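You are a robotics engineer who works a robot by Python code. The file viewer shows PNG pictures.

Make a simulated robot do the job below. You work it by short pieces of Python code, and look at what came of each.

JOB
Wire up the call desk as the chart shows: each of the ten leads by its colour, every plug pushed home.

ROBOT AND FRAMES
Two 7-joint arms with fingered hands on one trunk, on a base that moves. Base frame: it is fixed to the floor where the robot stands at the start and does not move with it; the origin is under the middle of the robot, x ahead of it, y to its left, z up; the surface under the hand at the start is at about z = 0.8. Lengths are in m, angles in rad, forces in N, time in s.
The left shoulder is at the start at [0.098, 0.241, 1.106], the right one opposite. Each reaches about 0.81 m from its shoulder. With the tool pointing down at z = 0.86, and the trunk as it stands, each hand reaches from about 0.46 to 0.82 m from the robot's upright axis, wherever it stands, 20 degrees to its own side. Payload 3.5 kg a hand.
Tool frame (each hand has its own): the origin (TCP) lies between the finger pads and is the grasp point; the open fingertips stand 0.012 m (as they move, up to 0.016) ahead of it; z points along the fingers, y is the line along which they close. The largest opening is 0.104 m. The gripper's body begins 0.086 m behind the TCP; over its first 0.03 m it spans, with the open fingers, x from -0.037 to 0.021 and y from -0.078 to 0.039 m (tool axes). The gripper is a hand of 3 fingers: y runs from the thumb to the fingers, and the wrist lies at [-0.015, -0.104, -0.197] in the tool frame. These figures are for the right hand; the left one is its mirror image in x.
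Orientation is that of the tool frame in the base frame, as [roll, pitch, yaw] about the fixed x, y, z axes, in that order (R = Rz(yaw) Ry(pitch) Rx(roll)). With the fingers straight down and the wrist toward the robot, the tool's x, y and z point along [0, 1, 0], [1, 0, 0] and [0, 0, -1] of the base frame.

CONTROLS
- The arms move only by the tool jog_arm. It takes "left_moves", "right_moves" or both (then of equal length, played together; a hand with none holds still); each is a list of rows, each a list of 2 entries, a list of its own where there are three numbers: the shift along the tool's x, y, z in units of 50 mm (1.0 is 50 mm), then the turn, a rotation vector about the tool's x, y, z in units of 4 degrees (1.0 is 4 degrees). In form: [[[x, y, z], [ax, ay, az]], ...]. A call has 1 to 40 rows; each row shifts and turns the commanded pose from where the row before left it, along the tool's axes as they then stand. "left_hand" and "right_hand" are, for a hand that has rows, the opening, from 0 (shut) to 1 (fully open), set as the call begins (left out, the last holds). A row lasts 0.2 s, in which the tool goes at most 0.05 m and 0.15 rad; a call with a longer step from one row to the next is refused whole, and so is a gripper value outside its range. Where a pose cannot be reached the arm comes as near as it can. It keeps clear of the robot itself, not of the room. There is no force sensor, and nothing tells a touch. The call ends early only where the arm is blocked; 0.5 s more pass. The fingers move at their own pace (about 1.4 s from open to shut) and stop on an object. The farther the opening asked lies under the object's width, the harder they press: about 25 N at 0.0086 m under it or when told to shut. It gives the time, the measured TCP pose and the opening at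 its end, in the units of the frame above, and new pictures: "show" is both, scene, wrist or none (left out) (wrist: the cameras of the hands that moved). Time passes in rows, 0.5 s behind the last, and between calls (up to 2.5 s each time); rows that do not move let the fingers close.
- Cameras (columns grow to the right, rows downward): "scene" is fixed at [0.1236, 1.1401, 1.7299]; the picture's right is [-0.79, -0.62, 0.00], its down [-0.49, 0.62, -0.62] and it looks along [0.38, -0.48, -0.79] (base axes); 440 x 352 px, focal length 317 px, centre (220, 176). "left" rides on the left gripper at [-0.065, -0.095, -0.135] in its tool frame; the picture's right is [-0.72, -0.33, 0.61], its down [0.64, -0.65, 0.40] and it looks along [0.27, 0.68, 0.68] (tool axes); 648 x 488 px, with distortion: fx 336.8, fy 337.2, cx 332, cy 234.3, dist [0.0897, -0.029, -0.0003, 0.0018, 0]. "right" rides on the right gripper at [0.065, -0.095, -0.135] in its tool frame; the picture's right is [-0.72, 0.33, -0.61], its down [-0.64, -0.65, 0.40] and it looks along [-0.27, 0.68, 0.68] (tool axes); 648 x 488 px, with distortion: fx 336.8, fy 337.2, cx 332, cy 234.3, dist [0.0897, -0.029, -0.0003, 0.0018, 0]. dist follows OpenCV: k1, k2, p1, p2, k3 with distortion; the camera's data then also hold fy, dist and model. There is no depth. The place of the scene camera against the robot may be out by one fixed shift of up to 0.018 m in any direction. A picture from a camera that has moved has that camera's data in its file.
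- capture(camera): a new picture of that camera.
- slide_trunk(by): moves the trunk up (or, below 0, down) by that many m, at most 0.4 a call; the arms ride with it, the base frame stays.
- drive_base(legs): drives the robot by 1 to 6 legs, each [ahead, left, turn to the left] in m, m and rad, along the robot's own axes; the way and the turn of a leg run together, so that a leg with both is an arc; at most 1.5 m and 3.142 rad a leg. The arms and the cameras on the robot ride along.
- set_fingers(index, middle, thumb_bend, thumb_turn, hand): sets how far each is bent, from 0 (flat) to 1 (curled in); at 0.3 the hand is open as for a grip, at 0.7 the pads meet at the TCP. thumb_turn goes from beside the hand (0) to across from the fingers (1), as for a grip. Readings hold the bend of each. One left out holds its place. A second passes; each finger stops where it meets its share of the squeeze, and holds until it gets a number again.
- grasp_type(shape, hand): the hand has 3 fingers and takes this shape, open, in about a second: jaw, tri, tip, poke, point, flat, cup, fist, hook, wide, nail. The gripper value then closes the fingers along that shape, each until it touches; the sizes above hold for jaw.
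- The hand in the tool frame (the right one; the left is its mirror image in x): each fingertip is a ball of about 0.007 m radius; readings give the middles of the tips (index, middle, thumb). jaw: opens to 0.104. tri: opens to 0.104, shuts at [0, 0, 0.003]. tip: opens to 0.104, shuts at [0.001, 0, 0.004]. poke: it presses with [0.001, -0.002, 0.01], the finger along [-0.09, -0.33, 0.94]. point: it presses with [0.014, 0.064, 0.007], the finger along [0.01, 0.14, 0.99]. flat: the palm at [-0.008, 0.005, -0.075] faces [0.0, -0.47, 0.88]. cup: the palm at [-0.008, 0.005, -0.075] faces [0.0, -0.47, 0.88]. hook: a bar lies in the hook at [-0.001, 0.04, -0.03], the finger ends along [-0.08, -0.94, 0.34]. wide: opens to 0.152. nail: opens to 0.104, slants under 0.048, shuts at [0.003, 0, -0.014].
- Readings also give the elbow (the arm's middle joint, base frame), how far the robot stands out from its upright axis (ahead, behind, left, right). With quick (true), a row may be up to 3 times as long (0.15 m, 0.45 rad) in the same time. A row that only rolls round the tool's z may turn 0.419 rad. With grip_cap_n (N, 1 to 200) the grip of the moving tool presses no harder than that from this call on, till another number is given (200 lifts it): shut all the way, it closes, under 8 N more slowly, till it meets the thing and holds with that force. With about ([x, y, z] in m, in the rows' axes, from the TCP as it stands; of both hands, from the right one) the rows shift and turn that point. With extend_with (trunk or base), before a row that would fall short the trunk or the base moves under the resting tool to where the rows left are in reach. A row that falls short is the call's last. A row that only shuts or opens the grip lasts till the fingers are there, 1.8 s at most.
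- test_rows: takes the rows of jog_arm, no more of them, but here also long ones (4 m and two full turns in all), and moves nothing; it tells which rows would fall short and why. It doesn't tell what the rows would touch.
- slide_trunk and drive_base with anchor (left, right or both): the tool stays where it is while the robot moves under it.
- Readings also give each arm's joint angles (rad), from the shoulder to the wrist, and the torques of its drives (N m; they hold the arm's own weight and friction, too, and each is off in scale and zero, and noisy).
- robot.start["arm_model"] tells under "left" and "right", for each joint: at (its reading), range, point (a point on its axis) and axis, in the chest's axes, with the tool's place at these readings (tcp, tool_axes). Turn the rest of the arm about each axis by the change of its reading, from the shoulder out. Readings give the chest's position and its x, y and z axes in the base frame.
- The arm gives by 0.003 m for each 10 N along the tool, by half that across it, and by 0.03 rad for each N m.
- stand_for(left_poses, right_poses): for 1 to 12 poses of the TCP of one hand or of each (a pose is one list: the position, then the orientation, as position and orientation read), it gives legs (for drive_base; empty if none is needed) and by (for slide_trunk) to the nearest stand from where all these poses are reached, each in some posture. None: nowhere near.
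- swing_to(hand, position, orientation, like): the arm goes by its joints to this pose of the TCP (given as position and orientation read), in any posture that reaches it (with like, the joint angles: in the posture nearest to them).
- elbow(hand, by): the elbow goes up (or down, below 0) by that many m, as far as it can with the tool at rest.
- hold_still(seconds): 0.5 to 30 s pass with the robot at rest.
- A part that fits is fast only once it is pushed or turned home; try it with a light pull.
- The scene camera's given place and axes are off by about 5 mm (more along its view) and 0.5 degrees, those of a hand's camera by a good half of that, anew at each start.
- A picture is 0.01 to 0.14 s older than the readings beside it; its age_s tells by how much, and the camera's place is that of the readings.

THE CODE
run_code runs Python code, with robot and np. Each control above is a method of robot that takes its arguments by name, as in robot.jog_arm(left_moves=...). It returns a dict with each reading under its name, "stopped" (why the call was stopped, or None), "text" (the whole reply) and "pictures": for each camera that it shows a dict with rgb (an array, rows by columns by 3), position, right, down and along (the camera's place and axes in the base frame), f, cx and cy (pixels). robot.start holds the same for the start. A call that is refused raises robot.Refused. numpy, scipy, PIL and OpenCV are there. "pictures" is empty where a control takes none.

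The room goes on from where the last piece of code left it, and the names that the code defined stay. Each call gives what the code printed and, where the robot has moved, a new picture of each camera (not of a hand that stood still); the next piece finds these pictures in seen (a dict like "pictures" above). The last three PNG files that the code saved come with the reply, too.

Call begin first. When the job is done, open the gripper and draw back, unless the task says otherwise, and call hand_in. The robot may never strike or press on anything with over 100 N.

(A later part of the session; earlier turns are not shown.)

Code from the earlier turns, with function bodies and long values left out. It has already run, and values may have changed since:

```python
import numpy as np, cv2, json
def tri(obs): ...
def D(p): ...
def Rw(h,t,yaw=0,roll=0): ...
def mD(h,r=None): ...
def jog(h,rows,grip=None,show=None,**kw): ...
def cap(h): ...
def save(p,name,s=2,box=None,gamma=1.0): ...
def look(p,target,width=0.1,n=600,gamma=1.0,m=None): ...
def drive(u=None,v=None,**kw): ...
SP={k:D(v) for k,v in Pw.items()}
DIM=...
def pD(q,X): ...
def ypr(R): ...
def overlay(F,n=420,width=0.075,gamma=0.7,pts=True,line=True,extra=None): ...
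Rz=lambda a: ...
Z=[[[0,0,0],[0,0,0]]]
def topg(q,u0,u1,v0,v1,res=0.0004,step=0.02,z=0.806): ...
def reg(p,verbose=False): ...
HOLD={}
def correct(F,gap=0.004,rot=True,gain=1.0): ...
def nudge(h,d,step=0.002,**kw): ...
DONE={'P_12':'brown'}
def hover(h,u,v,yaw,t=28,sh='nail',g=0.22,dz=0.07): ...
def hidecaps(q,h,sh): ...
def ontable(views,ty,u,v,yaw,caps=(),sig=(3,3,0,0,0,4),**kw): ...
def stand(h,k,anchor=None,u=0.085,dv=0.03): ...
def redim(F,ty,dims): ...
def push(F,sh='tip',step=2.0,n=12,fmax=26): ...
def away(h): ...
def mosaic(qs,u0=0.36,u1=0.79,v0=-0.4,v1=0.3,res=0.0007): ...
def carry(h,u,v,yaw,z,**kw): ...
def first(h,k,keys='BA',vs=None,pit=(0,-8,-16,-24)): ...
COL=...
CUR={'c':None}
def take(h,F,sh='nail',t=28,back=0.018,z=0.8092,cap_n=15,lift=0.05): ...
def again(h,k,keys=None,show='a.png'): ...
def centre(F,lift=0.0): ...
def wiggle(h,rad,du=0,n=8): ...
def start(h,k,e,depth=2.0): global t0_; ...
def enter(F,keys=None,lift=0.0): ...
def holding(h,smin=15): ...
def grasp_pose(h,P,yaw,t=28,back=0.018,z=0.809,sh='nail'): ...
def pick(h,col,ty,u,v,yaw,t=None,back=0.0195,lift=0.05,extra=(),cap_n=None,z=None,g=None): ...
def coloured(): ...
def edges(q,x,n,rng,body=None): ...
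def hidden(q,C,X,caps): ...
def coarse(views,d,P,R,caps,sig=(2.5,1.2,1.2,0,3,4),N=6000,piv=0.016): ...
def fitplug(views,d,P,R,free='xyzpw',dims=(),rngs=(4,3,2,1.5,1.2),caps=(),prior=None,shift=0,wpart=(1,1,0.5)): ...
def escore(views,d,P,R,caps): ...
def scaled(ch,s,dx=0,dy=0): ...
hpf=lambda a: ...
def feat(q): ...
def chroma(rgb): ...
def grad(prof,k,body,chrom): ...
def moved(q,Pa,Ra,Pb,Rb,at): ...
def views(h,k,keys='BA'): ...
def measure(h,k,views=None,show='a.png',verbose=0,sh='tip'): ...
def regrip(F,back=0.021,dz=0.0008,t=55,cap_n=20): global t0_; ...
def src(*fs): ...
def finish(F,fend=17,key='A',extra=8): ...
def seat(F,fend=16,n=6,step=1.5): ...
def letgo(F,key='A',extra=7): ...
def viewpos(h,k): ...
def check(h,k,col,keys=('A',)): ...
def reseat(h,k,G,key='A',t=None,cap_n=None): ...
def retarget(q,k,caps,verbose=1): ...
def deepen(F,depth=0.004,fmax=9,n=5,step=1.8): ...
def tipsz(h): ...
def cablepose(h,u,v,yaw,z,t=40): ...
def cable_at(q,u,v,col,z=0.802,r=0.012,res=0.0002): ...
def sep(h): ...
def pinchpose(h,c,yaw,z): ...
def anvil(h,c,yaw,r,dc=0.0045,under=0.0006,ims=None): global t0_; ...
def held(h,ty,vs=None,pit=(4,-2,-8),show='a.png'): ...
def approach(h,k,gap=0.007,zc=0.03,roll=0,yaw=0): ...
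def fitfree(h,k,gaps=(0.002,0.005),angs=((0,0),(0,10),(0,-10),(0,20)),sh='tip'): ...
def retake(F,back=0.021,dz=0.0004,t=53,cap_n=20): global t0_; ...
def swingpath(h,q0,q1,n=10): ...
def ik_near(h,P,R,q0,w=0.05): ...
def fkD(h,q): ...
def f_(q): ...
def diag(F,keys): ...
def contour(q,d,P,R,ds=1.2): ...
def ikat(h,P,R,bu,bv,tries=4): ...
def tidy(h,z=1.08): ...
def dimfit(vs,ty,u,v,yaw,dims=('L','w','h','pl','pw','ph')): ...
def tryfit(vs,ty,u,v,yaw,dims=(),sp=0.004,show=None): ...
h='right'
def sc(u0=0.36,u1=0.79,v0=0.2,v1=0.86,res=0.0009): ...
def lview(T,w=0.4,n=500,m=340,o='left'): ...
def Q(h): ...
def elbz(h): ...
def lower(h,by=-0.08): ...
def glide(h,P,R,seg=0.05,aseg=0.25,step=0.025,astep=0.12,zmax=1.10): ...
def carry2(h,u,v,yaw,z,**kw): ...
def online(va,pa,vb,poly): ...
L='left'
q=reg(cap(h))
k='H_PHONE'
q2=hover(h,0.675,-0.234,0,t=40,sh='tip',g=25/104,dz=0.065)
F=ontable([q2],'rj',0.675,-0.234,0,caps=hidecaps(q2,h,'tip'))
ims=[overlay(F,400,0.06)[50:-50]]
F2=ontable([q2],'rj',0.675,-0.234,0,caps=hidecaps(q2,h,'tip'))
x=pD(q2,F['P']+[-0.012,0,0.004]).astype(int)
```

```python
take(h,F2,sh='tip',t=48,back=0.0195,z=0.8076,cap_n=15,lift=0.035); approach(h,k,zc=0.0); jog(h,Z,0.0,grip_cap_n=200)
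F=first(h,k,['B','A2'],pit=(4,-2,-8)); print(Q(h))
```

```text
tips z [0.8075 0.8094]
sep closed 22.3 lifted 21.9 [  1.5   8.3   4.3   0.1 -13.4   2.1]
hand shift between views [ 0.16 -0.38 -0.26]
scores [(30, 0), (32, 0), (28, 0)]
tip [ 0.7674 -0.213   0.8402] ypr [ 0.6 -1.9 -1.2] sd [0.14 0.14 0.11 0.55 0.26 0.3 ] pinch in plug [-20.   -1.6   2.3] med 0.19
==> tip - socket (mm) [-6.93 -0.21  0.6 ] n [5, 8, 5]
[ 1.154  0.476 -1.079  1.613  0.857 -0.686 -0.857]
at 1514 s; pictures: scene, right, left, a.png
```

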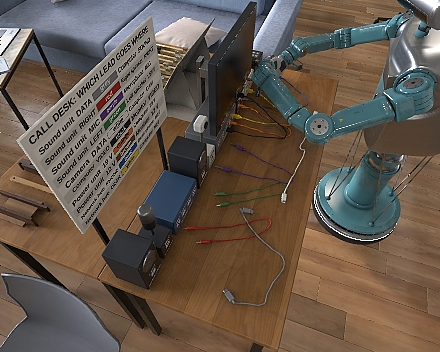

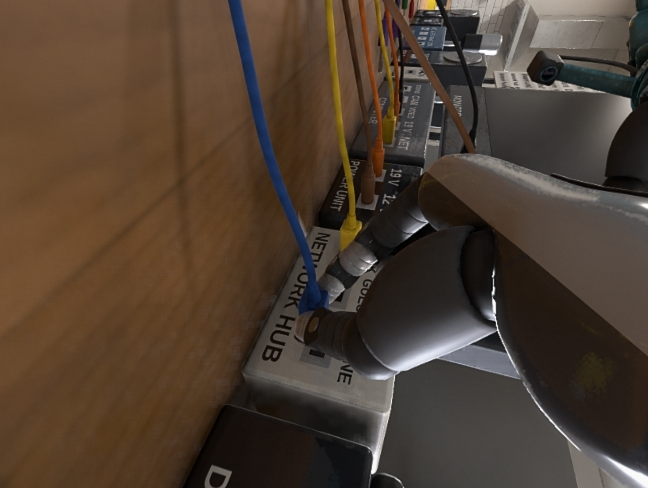

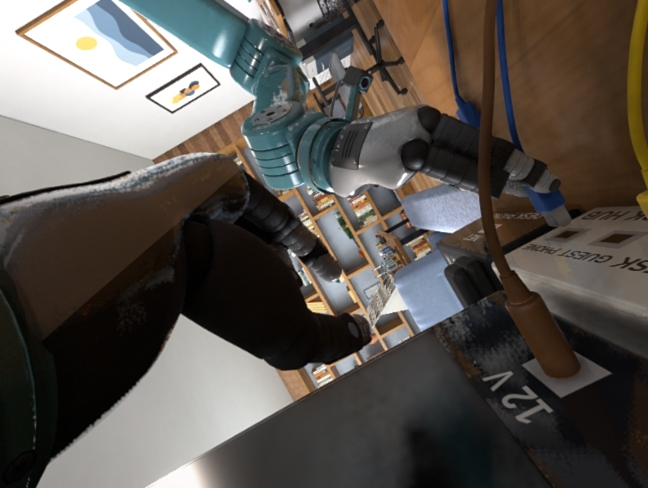

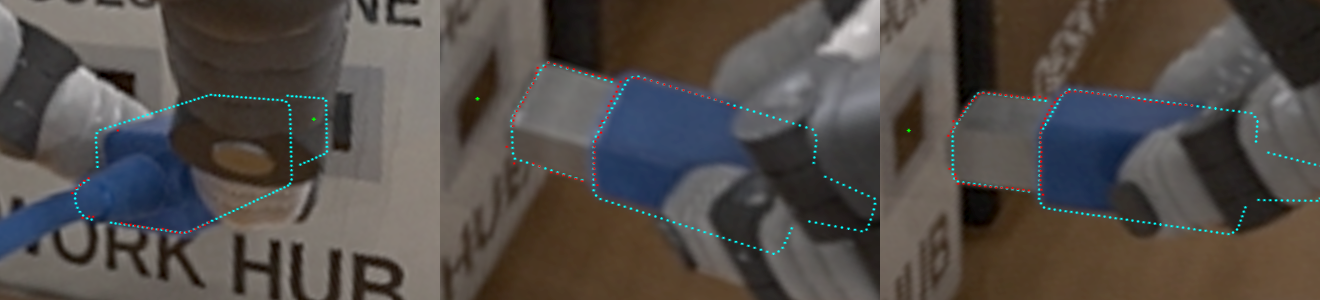

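```python
COL['blue']=(50,68,108); jog(L,Z,9/104); F=again(h,k,['B','A2'],show='a.png')
for i in range(1): F=measure(h,k,F['views'],show='a.png')
G=redim(F,'rj',('L','w','h','pl'))
```

```text
hand shift between views [-0.08  0.15  0.14]
tip [ 0.7671 -0.2146  0.8388] ypr [-0.5  0.6 -1.3] sd [0.05 0.12 0.07 0.38 0.18 0.29] pinch in plug [-19.2  -0.4   2.5] med 0.22
==> tip - socket (mm) [-7.18 -1.85 -0.8 ] n [5, 8, 4]
tip [ 0.7671 -0.2146  0.8388] ypr [-0.5  0.5 -1.2] sd [0.05 0.13 0.07 0.38 0.18 0.29] pinch in plug [-19.2  -0.4   2.6] med 0.22
==> tip - socket (mm) [-7.18 -1.82 -0.79] n [5, 8, 4]
{'L': 26.92, 'w': 13.29, 'h': 12.26, 'pl': 11.92} [0.2  0.11 0.08 0.08] tip [-7.71 -0.56 -0.21] [ 0.9 -0.4 -1.9]
at 1518 s; pictures: scene, left, a.png
```

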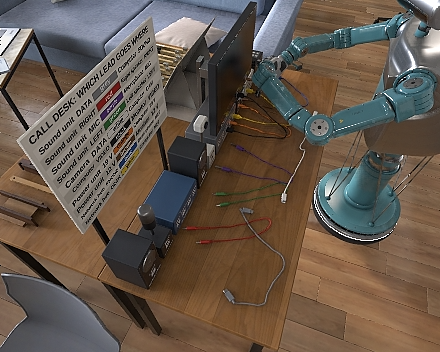

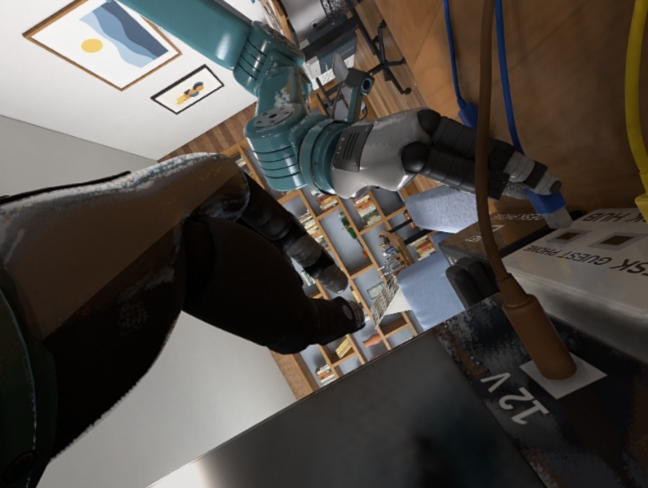

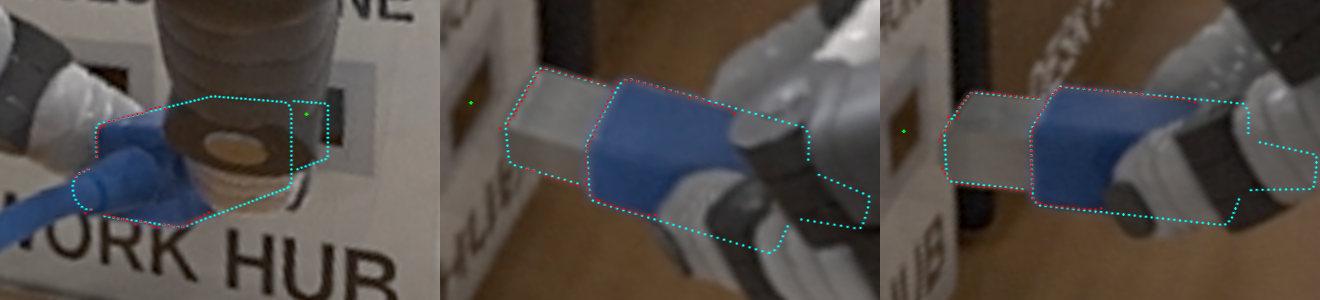

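```python
DIM['rj_y']=dict(DIM['rj']); DIM['rj'].update(L=27.0,w=13.4,h=12.2,pl=12.0)
P,R=F['tool']; HOLD[h]=(R.T@(G['P']-P),R.T@G['R']); F=measure(h,k,F['views'],show=None)
F=enter(F,['B','A2'],lift=0.0)
if F['in']: F=push(F)
else: save(F['im'],'a.png',1)
```

```text
tip [ 0.7667 -0.2133  0.8393] ypr [ 0.9 -0.3 -1.7] sd [0.05 0.1  0.07 0.37 0.18 0.27] pinch in plug [-19.2  -0.9   2.5] med 0.18
==> tip - socket (mm) [-7.64 -0.59 -0.26] n [5, 8, 4]
hand shift between views [ 0.   -0.43  0.37]
tip [ 0.7699 -0.2123  0.8405] ypr [ 0.6 -0.1  0.2] sd [0.05 0.15 0.09 0.4  0.24 0.37] pinch in plug [-19.3  -1.2   2.3] med 0.18
==> tip - socket (mm) [-4.44  0.43  0.96] n [4, 7, 4]
  bias spread [ 0.1  0.4 -0.  -0.3  0.2 -0.5 -0.3  0.5]
 gap 11.2 ang [ 0.3 -1.5] F [ 0.5  0.  -0.1] give 0.6 pinch [-19.1  -0.9   2.9] sep 22.0 x [ 0.3 -0.1] med 0.20
 gap 10.5 ang [ 0.2 -1.9] F [ 1.2 -1.6  0.3] give 0.3 pinch [-18.9  -1.    2.7] sep 22.0 x [ 0.3 -0.1] med 0.15
in
 gap 9.6 ang [-0.3  0.2] F [ 2.2 -1.2  0.7] give 1.2 pinch [-19.2  -0.9   2.7] sep 21.9 x [0.3 0.8] med 0.16
 gap 7.8 ang [ 0.9 -0.4] F [ 3.5 -0.8  0.1] give 1.5 pinch [-19.1  -1.3   2.9] sep 22.7 x [ 0.3 -0.1] med 0.20
 gap 6.7 ang [0.7 0.5] F [ 5.1 -0.4 -0.2] give 2.2 pinch [-19.   -1.3   2.9] sep 22.7 x [ 0.3 -0.1] med 0.16
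 gap 5.8 ang [-0.7  0.5] F [ 7.2  0.2 -0.4] give 3.1 pinch [-18.7  -1.    2.5] sep 22.1 x [0.3 0.7] med 0.21
 gap 4.9 ang [-2.2  0.1] F [ 9.5 -0.4 -0.5] give 3.7 pinch [-18.2  -1.1   2.7] sep 22.1 x [0.3 0.7] med 0.22
 gap 4.0 ang [-2.1 -0. ] F [13.2  0.5 -1.1] give 4.8 pinch [-18.2  -1.2   2.6] sep 22.1 x [0.3 0.7] med 0.24
 gap 0.6 ang [-0. -0.] F [10.2 -0.8 -0.8] give 4.0 pinch [-18.7  -1.5   3.1] sep 22.3 x [ 0.3 -0.4] med 0.18
 gap 0.0 ang [1.  0.9] F [10.3 -1.3  0.2] give 4.2 pinch [-18.4  -1.    2.9] sep 22.3 x [ 0.3 -0.4] med 0.17
 gap -0.0 ang [0.4 0.8] F [14.   0.2 -1.1] give 5.1 pinch [-18.2  -1.1   2.9] sep 22.3 x [ 0.3 -0.4] med 0.17
at 1532 s; pictures: scene, right, b.png, a.png
```

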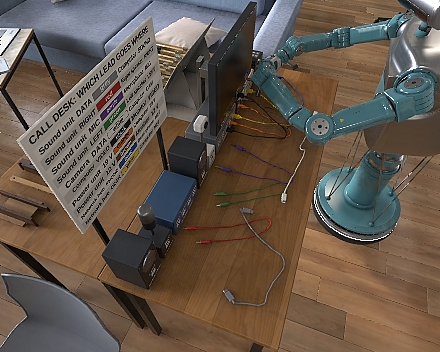

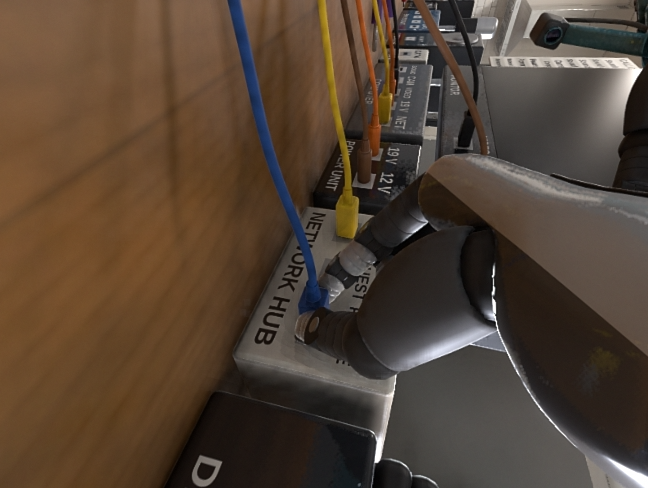

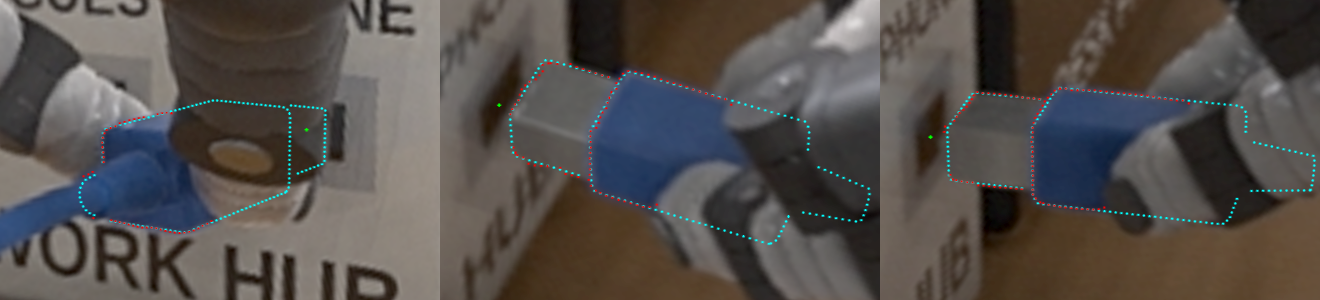

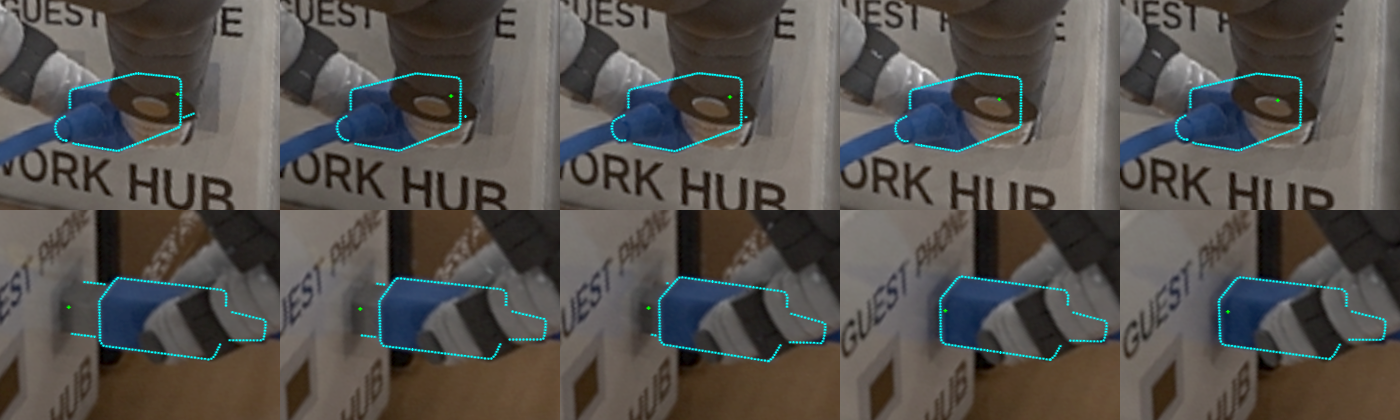

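```python
F=seat(F,18,3); G=letgo(F,'A2'); DONE[k]='blue'; away(h)
k='PH_NET'; stand(h,k); tidy(h,1.04)
def pick2(h,col,ty,u,v,yaw,t=None,back=0.0195,lift=0.035,z=None,cap_n=None,g=None,tol=0.012):
    d=DIM[ty]; CUR['c']=col; rnd=d['round']; t=t or (54 if rnd else 48)
    glide(h,*grasp_pose(h,[u,v,0],yaw,t=40,z=0.874,sh='tip')); jog(h,Z,g or (d['w']+(9 if rnd else 11))/104); q=reg(cap(h))
    F=tryfit([q],ty,u,v,yaw,sp=0.003); save(overlay(F,330,pts=False)[50:-50],'c.png',1)
    assert np.linalg.norm(F['P'][:2]-[u,v])<tol and F['med']<0.42,'fit doubtful'
    take(h,F,sh='tip',t=t,back=back,z=z or (0.807 if rnd else 0.8073),cap_n=cap_n or (7 if rnd else 15),lift=lift); assert holding(h),'lost'; return F
F=pick2(h,'blue','rj',0.678,-0.323,-9); approach(h,k,zc=0.0); jog(h,Z,0.0,grip_cap_n=200)
F=first(h,k,['B','A2'],pit=(4,-2,-8)); print(Q(h))
```

```text
gap -0.0 ang [-0.8 -0. ] F [16.1  1.2 -1.6] give 6.3 pinch [-18.2  -1.2   1.7] sep 21.8 x [1.5 1.1] med 0.20
 gap -0.0 ang [-0.5  0.2] F [16.3 -0.  -0.9] give 7.8 pinch [-18.2  -1.1   1.6] sep 21.8 x [1.5 1.1] med 0.21
 gap 0.2 ang [ 0.  -0.3] F [20.8  1.7 -1.6] give 8.7 pinch [-17.4  -0.8   1.9] sep 21.8 x [1.5 1.1] med 0.19
 gap -0.0 ang [-0.1 -0.1] F [11.8 -1.2 -0.2] give 5.1 pinch [-18.2  -0.9   1.7] sep 21.8 x [1.5 1.1] med 0.22
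    H_PHONE gap -0.0 yaw,pitch [ 0.1 -0.1] med 0.19
base [ 0.0836 -0.298   0.0043]
right q [1.482, 0.579, -1.236, 1.894, 0.995, -0.962, -0.485] elbow [ 0.443  -0.6839  1.0332]
-6 {} [ 0.6834 -0.3263  0.8061] [2.3 0.  0. ] 0.16
tips z [0.8075 0.8083]
sep closed 24.4 lifted 26.2 [  0.8  11.3   4.4  -0.2 -14.8   2.6]
hand shift between views [-0.04  0.01 -0.04]
scores [(98, 1), (95, 0), (97, 1)]
tip [ 0.7663 -0.3247  0.8397] ypr [6.7 0.7 0. ] sd [0.05 0.12 0.07 0.37 0.17 0.28] pinch in plug [-19.9  -1.    1.1] med 0.19
==> tip - socket (mm) [-7.94  3.97 -0.06] n [7, 3, 3]
[ 1.386  0.545 -1.412  1.604  0.867 -0.518 -0.616]
at 1560 s; pictures: scene, right, left, b.png, c.png, a.png
```

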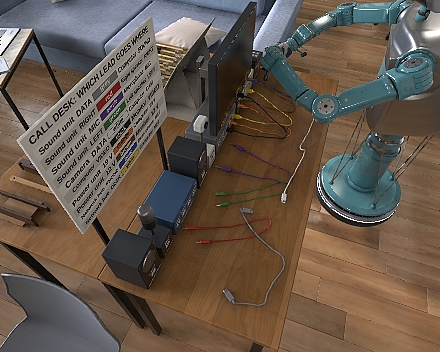

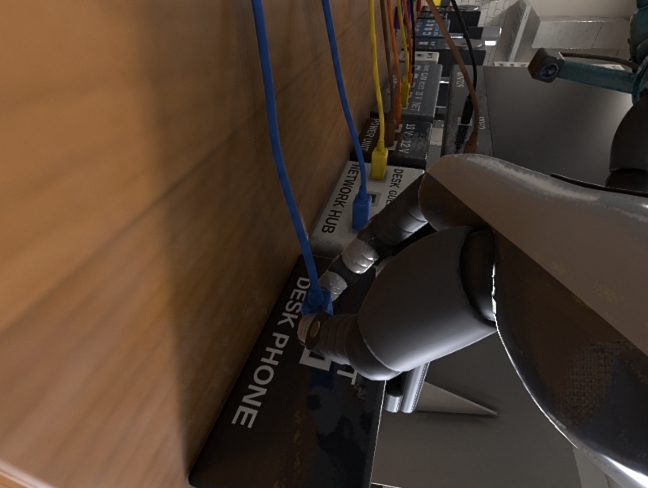

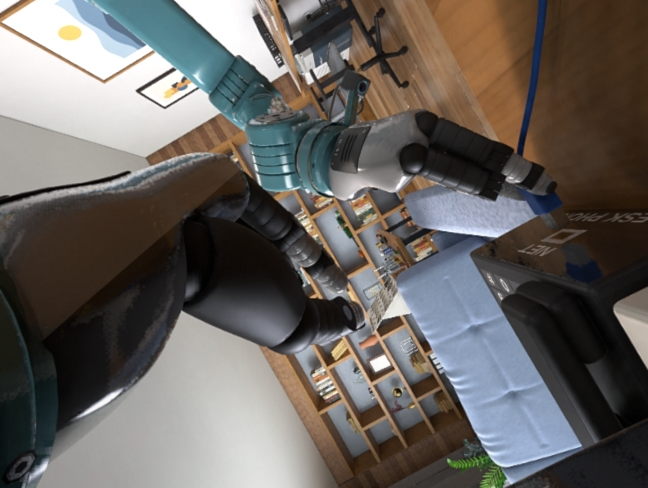

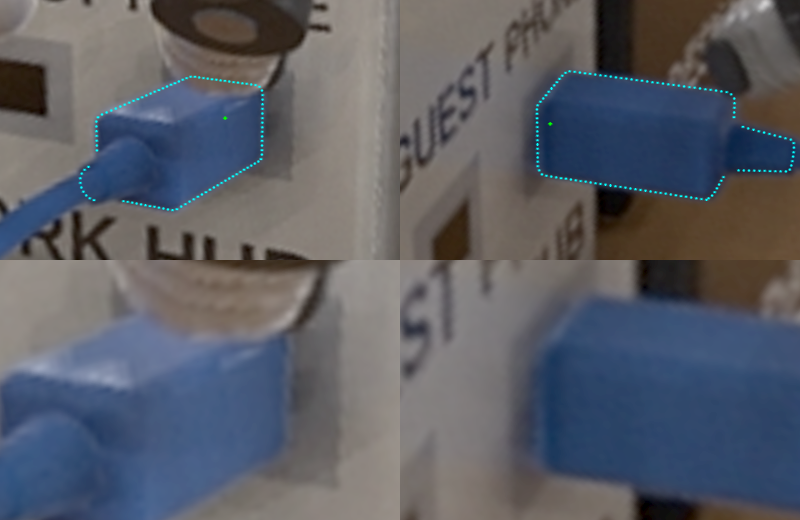

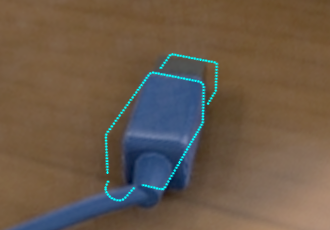

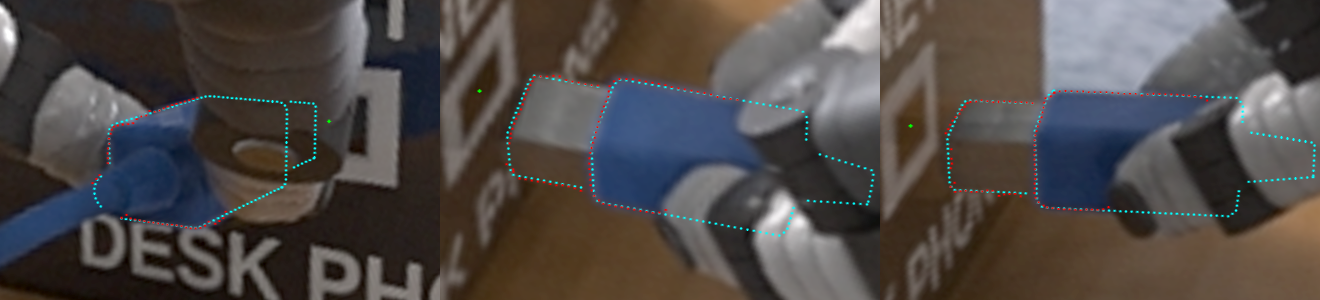

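```python
def enter2(F,keys,lift=0.0,depth=2.2):
    h,k=F['h'],F['k']
    for i in range(3):
        correct(F,0.0048); F=again(h,k,keys,show='b.png'); e=(SP[k]-F['tip'])*1000; a=ypr(F['R'])
        if abs(e[1:]).max()<2.5 and abs(a[:2]).max()<2.2 and (F['d']['round'] or abs(a[2])<2.5): break
    assert abs(e[1:]).max()<2.8 and F['med']<0.35,'doubtful'
    return start(h,k,centre(F,lift),depth)
F=enter2(F,['B','A2'])
if F['in']: F=push(F)
else: save(F['im'],'a.png',1)
```

```text
hand shift between views [-0.03 -0.24  0.23]
tip [ 0.7691 -0.3292  0.8403] ypr [ 0.9 -0.6  0.9] sd [0.05 0.11 0.06 0.37 0.17 0.28] pinch in plug [-20.   -0.8   1.3] med 0.19
==> tip - socket (mm) [-5.16 -0.5   0.58] n [10, 4, 2]
  bias spread [-0.2  0.5 -0.2 -0.3 -0.  -0.5  0.4  0.3]
 gap 10.6 ang [ 1.2 -0.8] F [ 2.2  0.7 -0.5] give 1.6 pinch [-20.1  -0.4   1.4] sep 23.3 x [ 1.6 -0.3] med 0.12
in
 gap 8.9 ang [-0.1 -0.4] F [ 2.6 -0.3  0.6] give 1.7 pinch [-20.1   0.7   2.4] sep 21.4 x [ 1.6 -0.9] med 0.16
 gap 7.6 ang [-0.5  0.3] F [ 4.1  1.3 -0.1] give 2.1 pinch [-19.6  -0.1   2.1] sep 21.4 x [ 1.6 -0.9] med 0.17
 gap 6.7 ang [-0.1  0.5] F [ 4.3 -0.3  0.7] give 2.7 pinch [-19.2  -0.1   2.1] sep 21.4 x [ 1.6 -0.9] med 0.19
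 gap 6.1 ang [-1.7  1.4] F [7.7 0.6 0.3] give 3.9 pinch [-19.1  -0.    2.3] sep 21.4 x [ 1.6 -0.9] med 0.18
 gap 5.2 ang [-1.7  0.7] F [ 9.5  0.5 -0.2] give 5.2 pinch [-19.2  -0.1   2.3] sep 21.4 x [ 1.6 -0.9] med 0.19
 gap 3.9 ang [-2.3 -0.1] F [12.4  0.1 -0.2] give 5.5 pinch [-18.9  -0.7   1.9] sep 22.5 x [1.6 0. ] med 0.21
 gap 1.1 ang [-1.4 -0.2] F [10.  -0.4 -0.6] give 4.8 pinch [-18.3  -0.6   2. ] sep 21.8 x [ 1.6 -1.3] med 0.23
 gap 0.4 ang [-0.5 -0.7] F [11.1 -0.6 -0.5] give 5.1 pinch [-18.   -0.5   2. ] sep 21.8 x [ 1.6 -1.3] med 0.21
 gap 0.2 ang [-0.7 -0.7] F [12.5 -0.5 -0.1] give 6.3 pinch [-19.3  -1.1   1.9] sep 22.9 x [1.6 0.2] med 0.24
at 1573 s; pictures: scene, right, b.png, a.png
```

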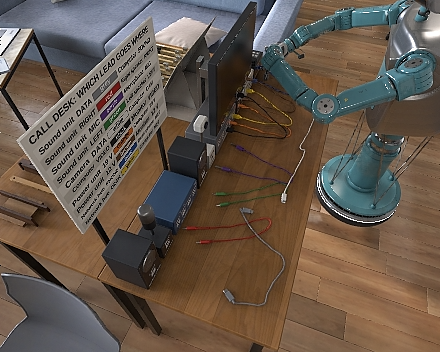

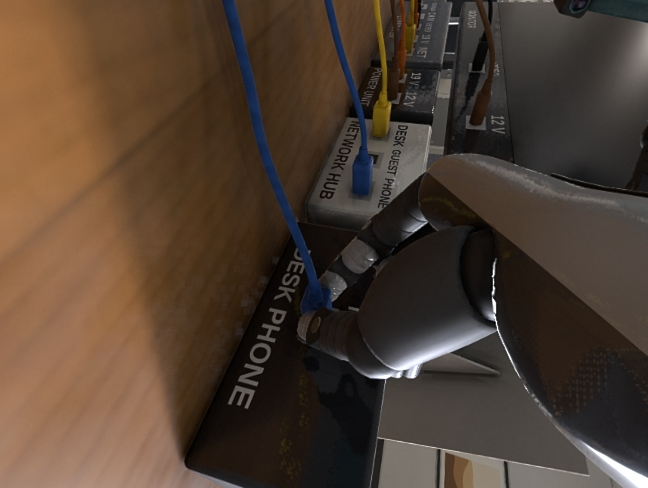

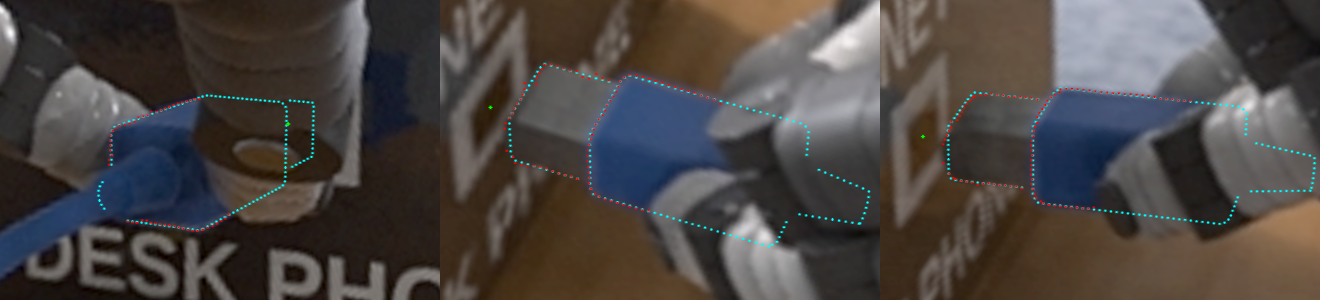

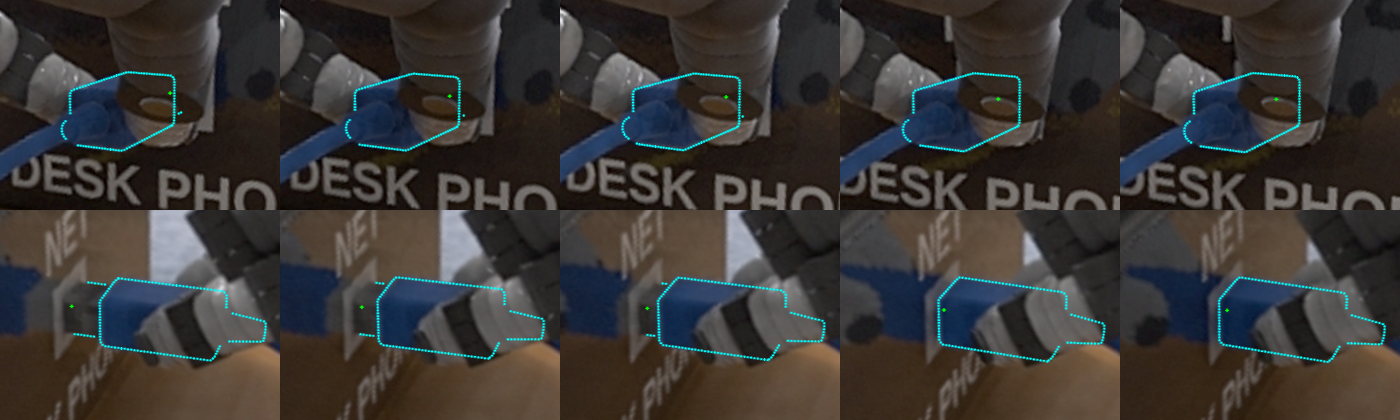

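```python
F=seat(F,18,4); G=letgo(F,'A2'); DONE[k]='blue'; away(h)
glide(L,[0.62,-0.02,1.06],Rw(L,45,-10)); glide(h,[0.62,-0.45,1.03],Rw(h,20,-10)); drive(0.05,0.50); tidy(h,1.04); tidy(L,1.06)
qs=[]
for v in (0.15,0.33,0.50):
    glide(h,[0.60,v,1.0],Rw(h,12,-10),seg=0.1); qs.append(reg(cap(h)))
save(mosaic(qs,0.40,0.79,0.10,0.82,0.0006),'a.png',1)
```

```text
gap 0.1 ang [-0.6 -0.8] F [14.8  0.5 -0.8] give 7.5 pinch [-19.2  -1.1   2. ] sep 22.9 x [1.6 0.2] med 0.23
 gap 0.0 ang [-0.5 -0.8] F [17.3  0.4  0.2] give 8.5 pinch [-18.8  -0.9   2.1] sep 22.9 x [1.6 0.2] med 0.23
 gap 0.1 ang [-1.2 -0.5] F [19.8  1.3 -0.1] give 9.4 pinch [-18.1  -0.8   1.9] sep 22.7 x [1.6 1. ] med 0.22
 gap -0.0 ang [-0.3 -0.9] F [10.2 -2.   0.7] give 6.1 pinch [-18.   -0.5   2.1] sep 22.1 x [ 1.6 -0.2] med 0.25
    PH_NET gap 0.3 yaw,pitch [-0.5 -0.1] med 0.21
base [0.0519 0.4903 0.0033]
right q [1.421, 0.679, -0.656, 1.904, 1.422, -1.571, -0.476] elbow [0.3865 0.0755 1.0381]
left q [1.527, 1.286, -0.897, 1.911, 2.002, -1.082, -1.422] elbow [0.2567 1.012  1.0954]
at 1602 s; pictures: scene, right, left, b.png, a.png
```

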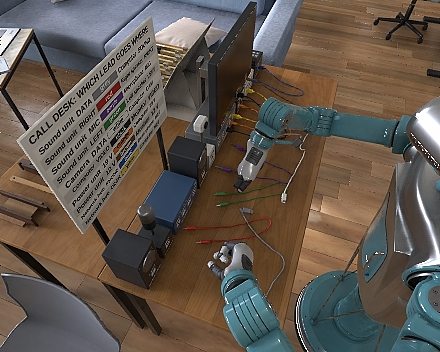

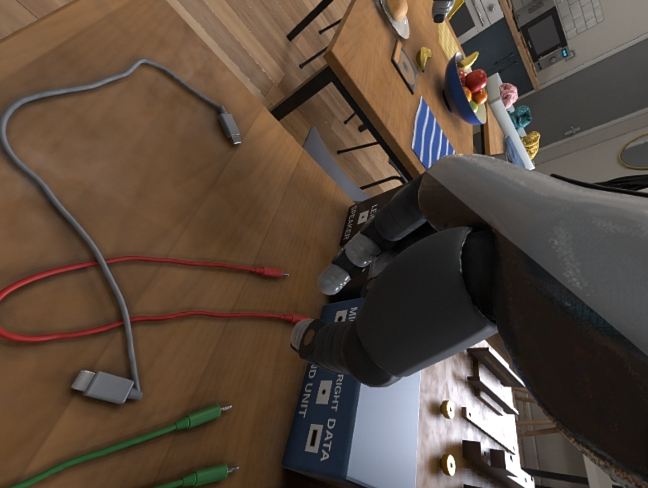

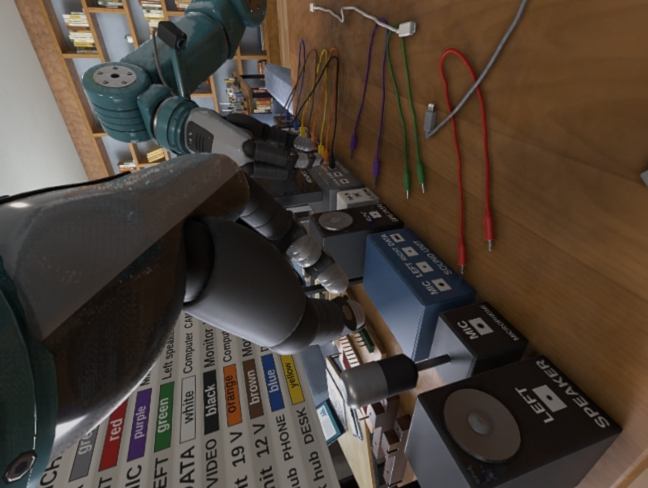

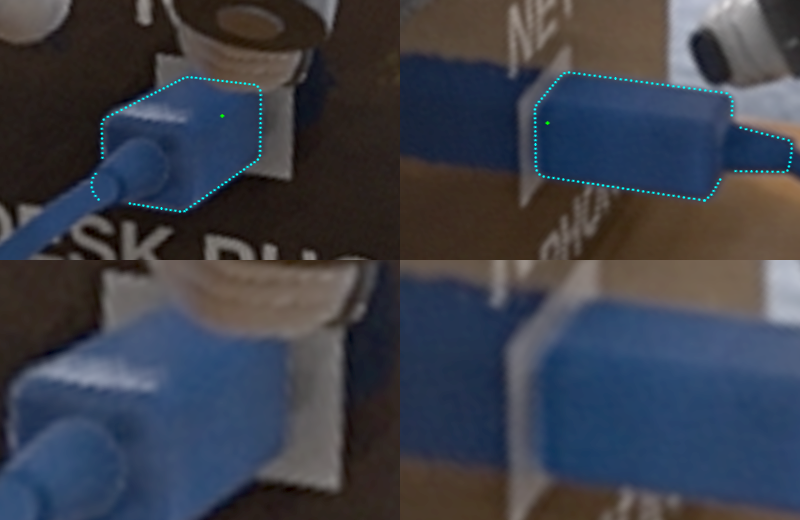

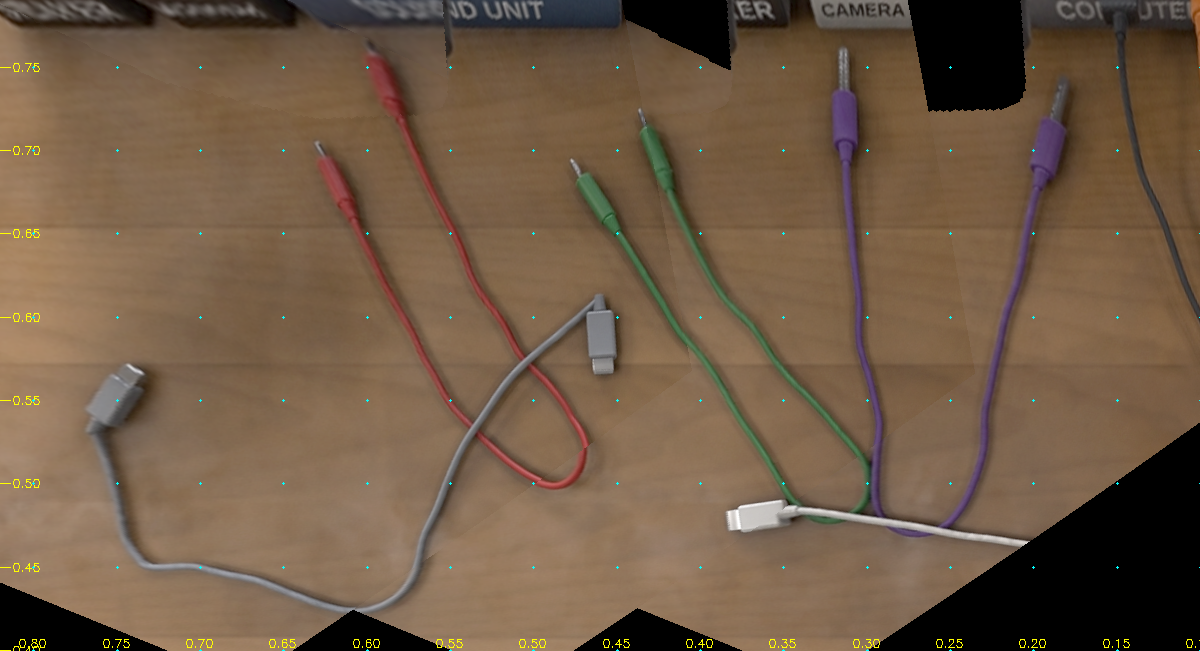

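```python
CUR['c']='green'; DIM['j35'].update(L=24,w=9.5,h=9.5,pl=12,pw=3.5,ph=3.5,s0=7,s1=4.6,sl=10)
glide(L,[0.60,0.80,1.06],Rw(L,45,-10))
vs=[]
for P,t,yw in (([0.68,0.44,0.89],15,0),([0.68,0.46,0.87],40,25),([0.70,0.43,0.88],25,-45)):
    glide(h,P,Rw(h,t,yw)); vs.append(reg(cap(h)))
print([q['n'] for q in vs]); save(np.hstack([look(q,[0.678,0.465,0.805],0.065,440,0.7,330)['rgb'] for q in vs]),'b.png',1)
G=ontable(vs,'j35',0.684,0.470,33)
def prior(P,R,dd): return np.array([(P[2]-0.8-dd['w']/2000)/0.0005])
for i in range(3): G=fitplug(vs,G['d'],G['P'],G['R'],free='xyzw',dims=('L','w','pl','pw','s0','s1','sl'),rngs=(3,2,1.5,1.2),shift=0.15,prior=prior)
print({a:round(float(b),2) for a,b in G['d'].items()},G['P'],ypr(G['R']),G['med'],G['SH'].round(1).ravel()); save(overlay(G,440,0.065)[55:-55],'a.png',1)
```

```text
[2, 3, 12]
j35 [0.6689 0.4692 0.8048] [34.7  0.   0. ] [0.4  0.19 0.11] 0.2
{'round': 1.0, 'L': 17.84, 'w': 9.55, 'h': 9.55, 'pl': -2.92, 'pw': 0.77, 'ph': 0.77, 's0': 11.58, 's1': 7.65, 'sl': 17.85} [0.6816 0.4697 0.8055] [31.  0.  0.] 0.1714310331471909 [-0.1 -0.1 -0.1 -0.   0.4  0. ]
at 1613 s; pictures: scene, right, left, b.png, a.png
```

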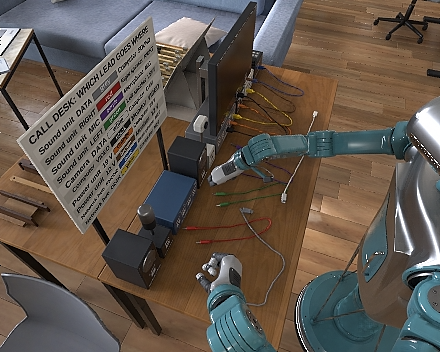

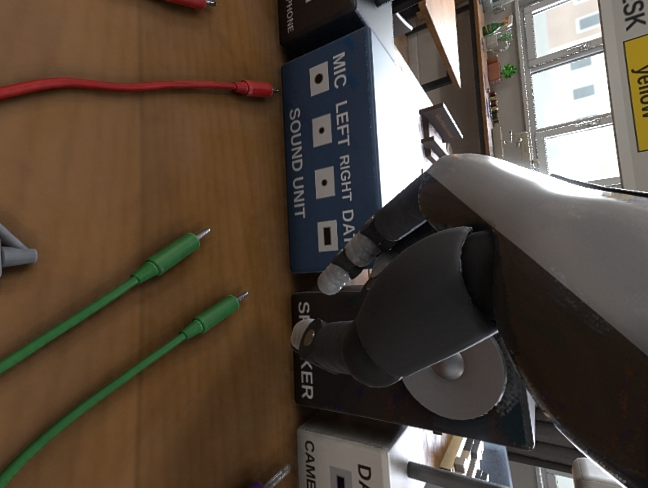

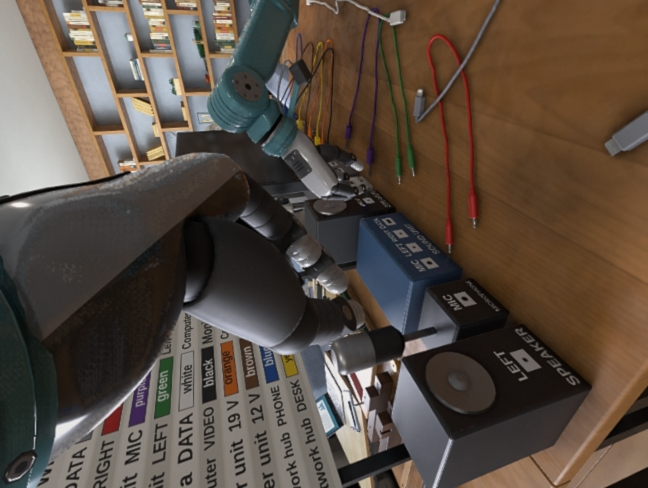

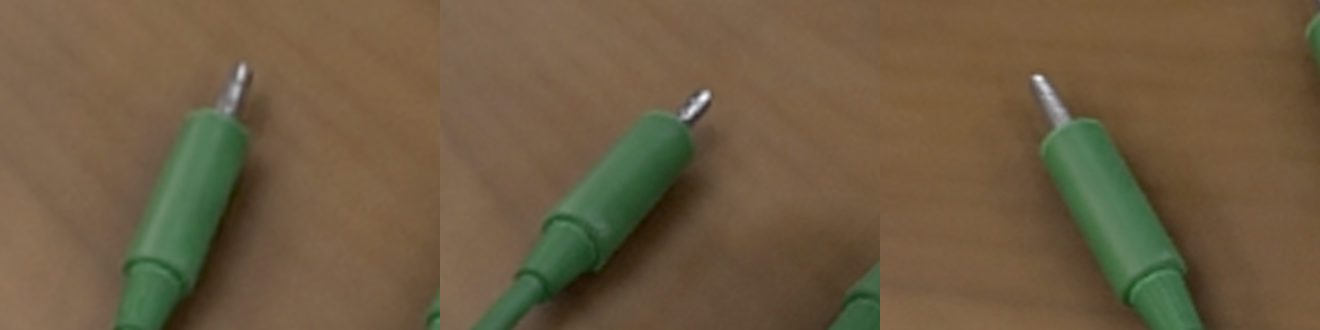

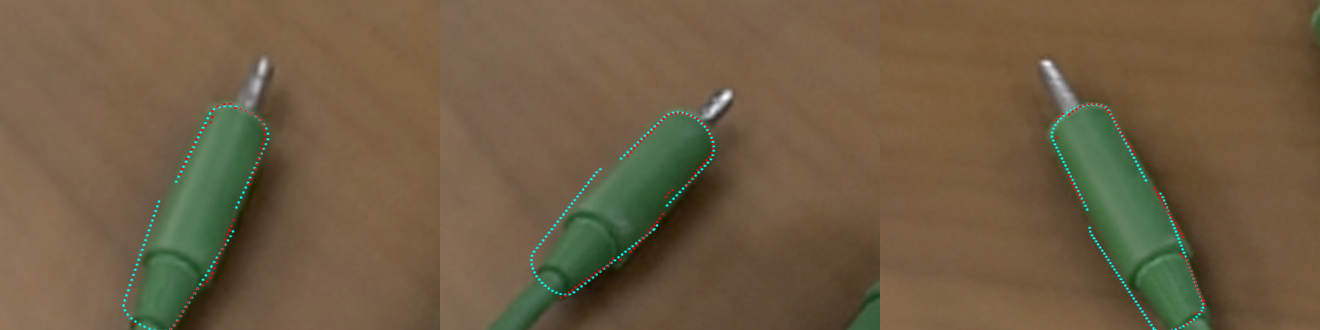

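```python
lk=[look(q,[0.678,0.465,0.805],0.065,440,0.7,330) for q in vs]
tip,e=tri(list(zip(lk,[(243,63),(268,91),(156,75)]))); tip=D(tip); print(tip,e)
for q in vs:
    x=pD(q,np.array([0.672,0.4635,0.809])).astype(int); print(q['rgb'][x[1],x[0]],end=' ')
x=pD(vs[2],np.array([0.745,0.5905,0.809])).astype(int); print(vs[2]['rgb'][x[1],x[0]])
COL['green']=(56,95,60); COL['red']=(140,50,48); COL['purple']=(95,60,120)
DIM['j35'].update(L=27.5,w=9.6,h=9.6,pl=13,pw=3.5,ph=3.5,s0=7.2,s1=5,sl=9.7); d=DIM['j35']
R0=Rz(33); G=dict(d=d,P=tip-R0[:,0]*0.013,R=R0)
G=fitplug(vs,d,G['P'],G['R'],free='xyzw',rngs=(3,2,1.5,1.2),shift=0.15)
for i in range(2): G=fitplug(vs,G['d'],G['P'],G['R'],free='xyzw',dims=('L','w','pl','pw'),rngs=(2,1.5,1.2),shift=0.15)
print({a:round(float(b),2) for a,b in G['d'].items()},G['P'],ypr(G['R']),G['med'],G['SH'].round(1).ravel()); save(overlay(G,440,0.065)[55:-55],'a.png',1)
```

```text
[0.693  0.4772 0.8061] [array([2.6, 0.2]), array([-2.6,  0.4]), array([-0.6, -0.7])]
[52 87 55] [44 79 48] [53 88 57] [118  40  39]
{'round': 1.0, 'L': 28.24, 'w': 10.16, 'h': 10.16, 'pl': 13.6, 'pw': 1.24, 'ph': 1.24, 's0': 7.2, 's1': 5.0, 'sl': 9.7} [0.6818 0.4699 0.8054] [32.8  0.   0. ] 0.15050119046952104 [ 0.  -0.3 -0.   0.1  0.   0. ]
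at 1613 s; pictures: a.png
```

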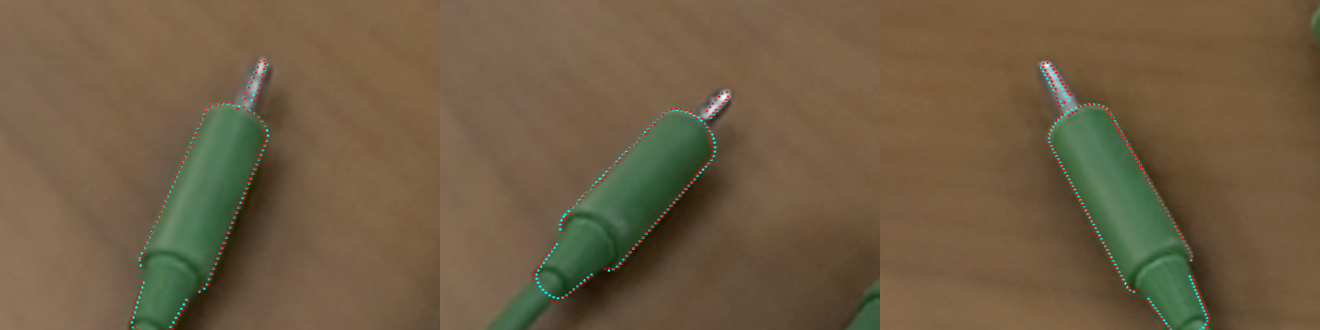

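```python
DIM['j35'].update(L=28,w=10.1,h=10.1,pl=14,pw=3.0,ph=3.0,wp=(1,0.35,0.5))
if '_fitplug0' not in globals(): _fitplug0=fitplug
def fitplug(views,d,P,R,**kw):
    if 'wp' in d: kw.setdefault('wpart',d['wp'])
    return _fitplug0(views,d,P,R,**kw)
def locate(q,ty,u,v,yaw,sp=0.004,yws=(0,),caps=()):
    d=DIM[ty]; best=None
    for dy in yws:
      for du in (-sp,0,sp):
        for dv in (-sp,0,sp):
            mid=np.array([u+du,v+dv,0.8+d['h']/2000])-Rz(yaw)[:,0]*0.014
            P0,R0=coarse([q],d,mid+Rz(yaw+dy)[:,0]*0.014,Rz(yaw+dy),caps,np.array((1.5,1.5,0,0,0,4)),N=1200); s=escore([q],d,P0,R0,caps)
            if best is None or s>best[0]: best=(s,P0,R0)
    G=fitplug([q],d,best[1],best[2],free='xyw',rngs=(2.5,2,1.5,1.2),shift=0,caps=caps); G['yaw']=ypr(G['R'])[0]; G['score']=escore([q],d,G['P'],G['R'],caps)
    print(ty,'score',round(G['score']),G['P'],'yaw',G['yaw'],'med',round(G['med'],2)); return G
CUR['c']='grey'; drive(0.0,0.55)
glide(h,*grasp_pose(h,[0.604,0.459,0],0,t=40,z=0.874,sh='tip')); jog(h,Z,25/104); q=reg(cap(h))
F=locate(q,'usb',0.576,0.458,-177); save(overlay(F,400,pts=False)[50:-50],'c.png',1); assert F['score']>15
Fr=dict(F,P=F['P']-F['R'][:,0]*0.0273,yaw=(F['yaw']+360)%360-180); print(Fr['yaw'])
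take(h,Fr,sh='tip',t=52,back=0.015,z=0.806,cap_n=15,lift=0.04)
```

```text
base [0.0023 0.5482 0.0043]
usb score 34 [0.5768 0.4584 0.8042] yaw -175.8 med 0.19
4.199999999999989
tips z [0.8075 0.8085]
sep closed 24.8 lifted 27.2 [  1.2  11.5   5.5  -0.9 -15.5   3.1]
at 1626 s; pictures: scene, right, left, c.png
```

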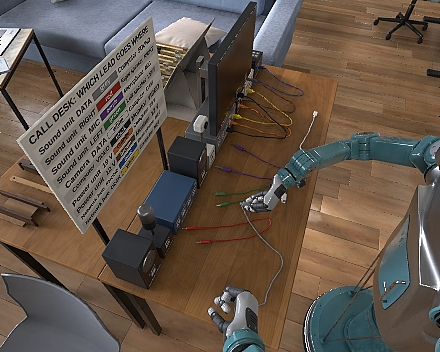

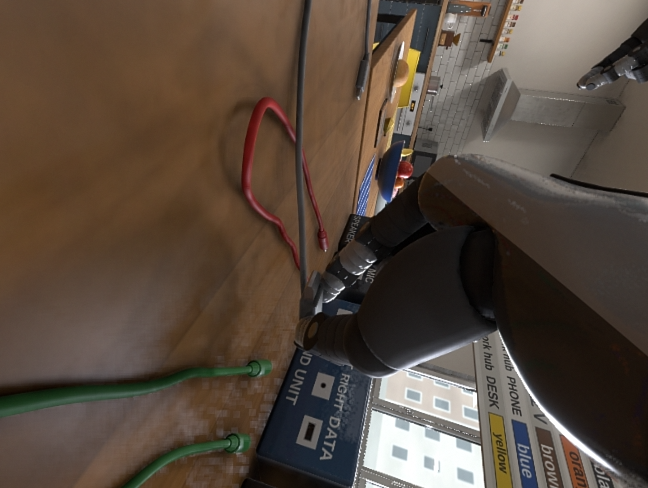

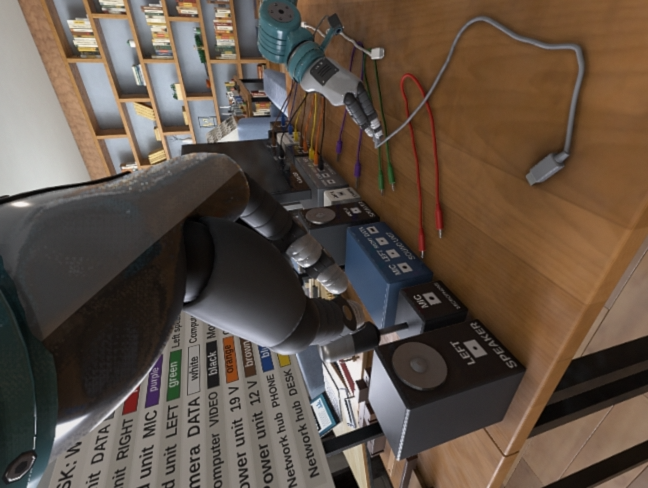

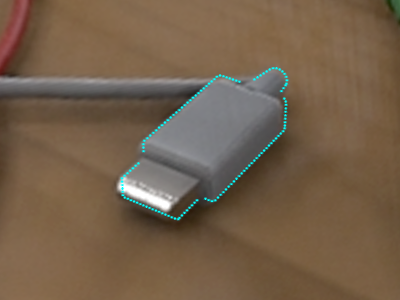

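```python
carry2(h,0.52,0.42,40,0.865); drive(-0.06,0.30,anchor='right'); carry2(h,0.46,0.35,75,0.85); carry2(h,0.442,0.27,85,0.83); carry(h,0.442,0.26,85,0.811,step=0.006)
jog(h,Z,28/104); nudge(h,[0,0,15],step=0.005); nudge(h,[0,0,70],step=0.02)
glide(h,[0.56,0.30,0.98],Rw(h,25,10),seg=0.08); drive(0.085,0.47); tidy(h,1.04)
glide(h,[0.60,0.50,1.0],Rw(h,12,-10)); qa=reg(cap(h)); glide(L,[0.58,0.74,1.02],Rw(L,10,0)); qb=reg(cap(L)); save(mosaic([qa,qb],0.38,0.79,0.18,0.84,0.0007),'a.png',1)
```

```text
sep 26.0 [ 0.899  0.934 -0.761  1.834  2.007 -1.031 -2.136] elbow z 0.9662
base [-0.0628  0.2999 -0.0017]
sep 25.5 [ 1.237  0.244 -0.96   1.127  1.972 -1.532 -2.485] elbow z 0.9632
sep 25.5 [ 1.234  0.354 -0.969  1.052  2.026 -1.768 -2.716] elbow z 0.967
base [0.0864 0.4732 0.0053]
right q [1.653, 0.325, -1.136, 1.312, 1.571, -1.18, -0.984] elbow [0.4741 0.1646 1.0782]
at 1657 s; pictures: scene, right, left, a.png
```

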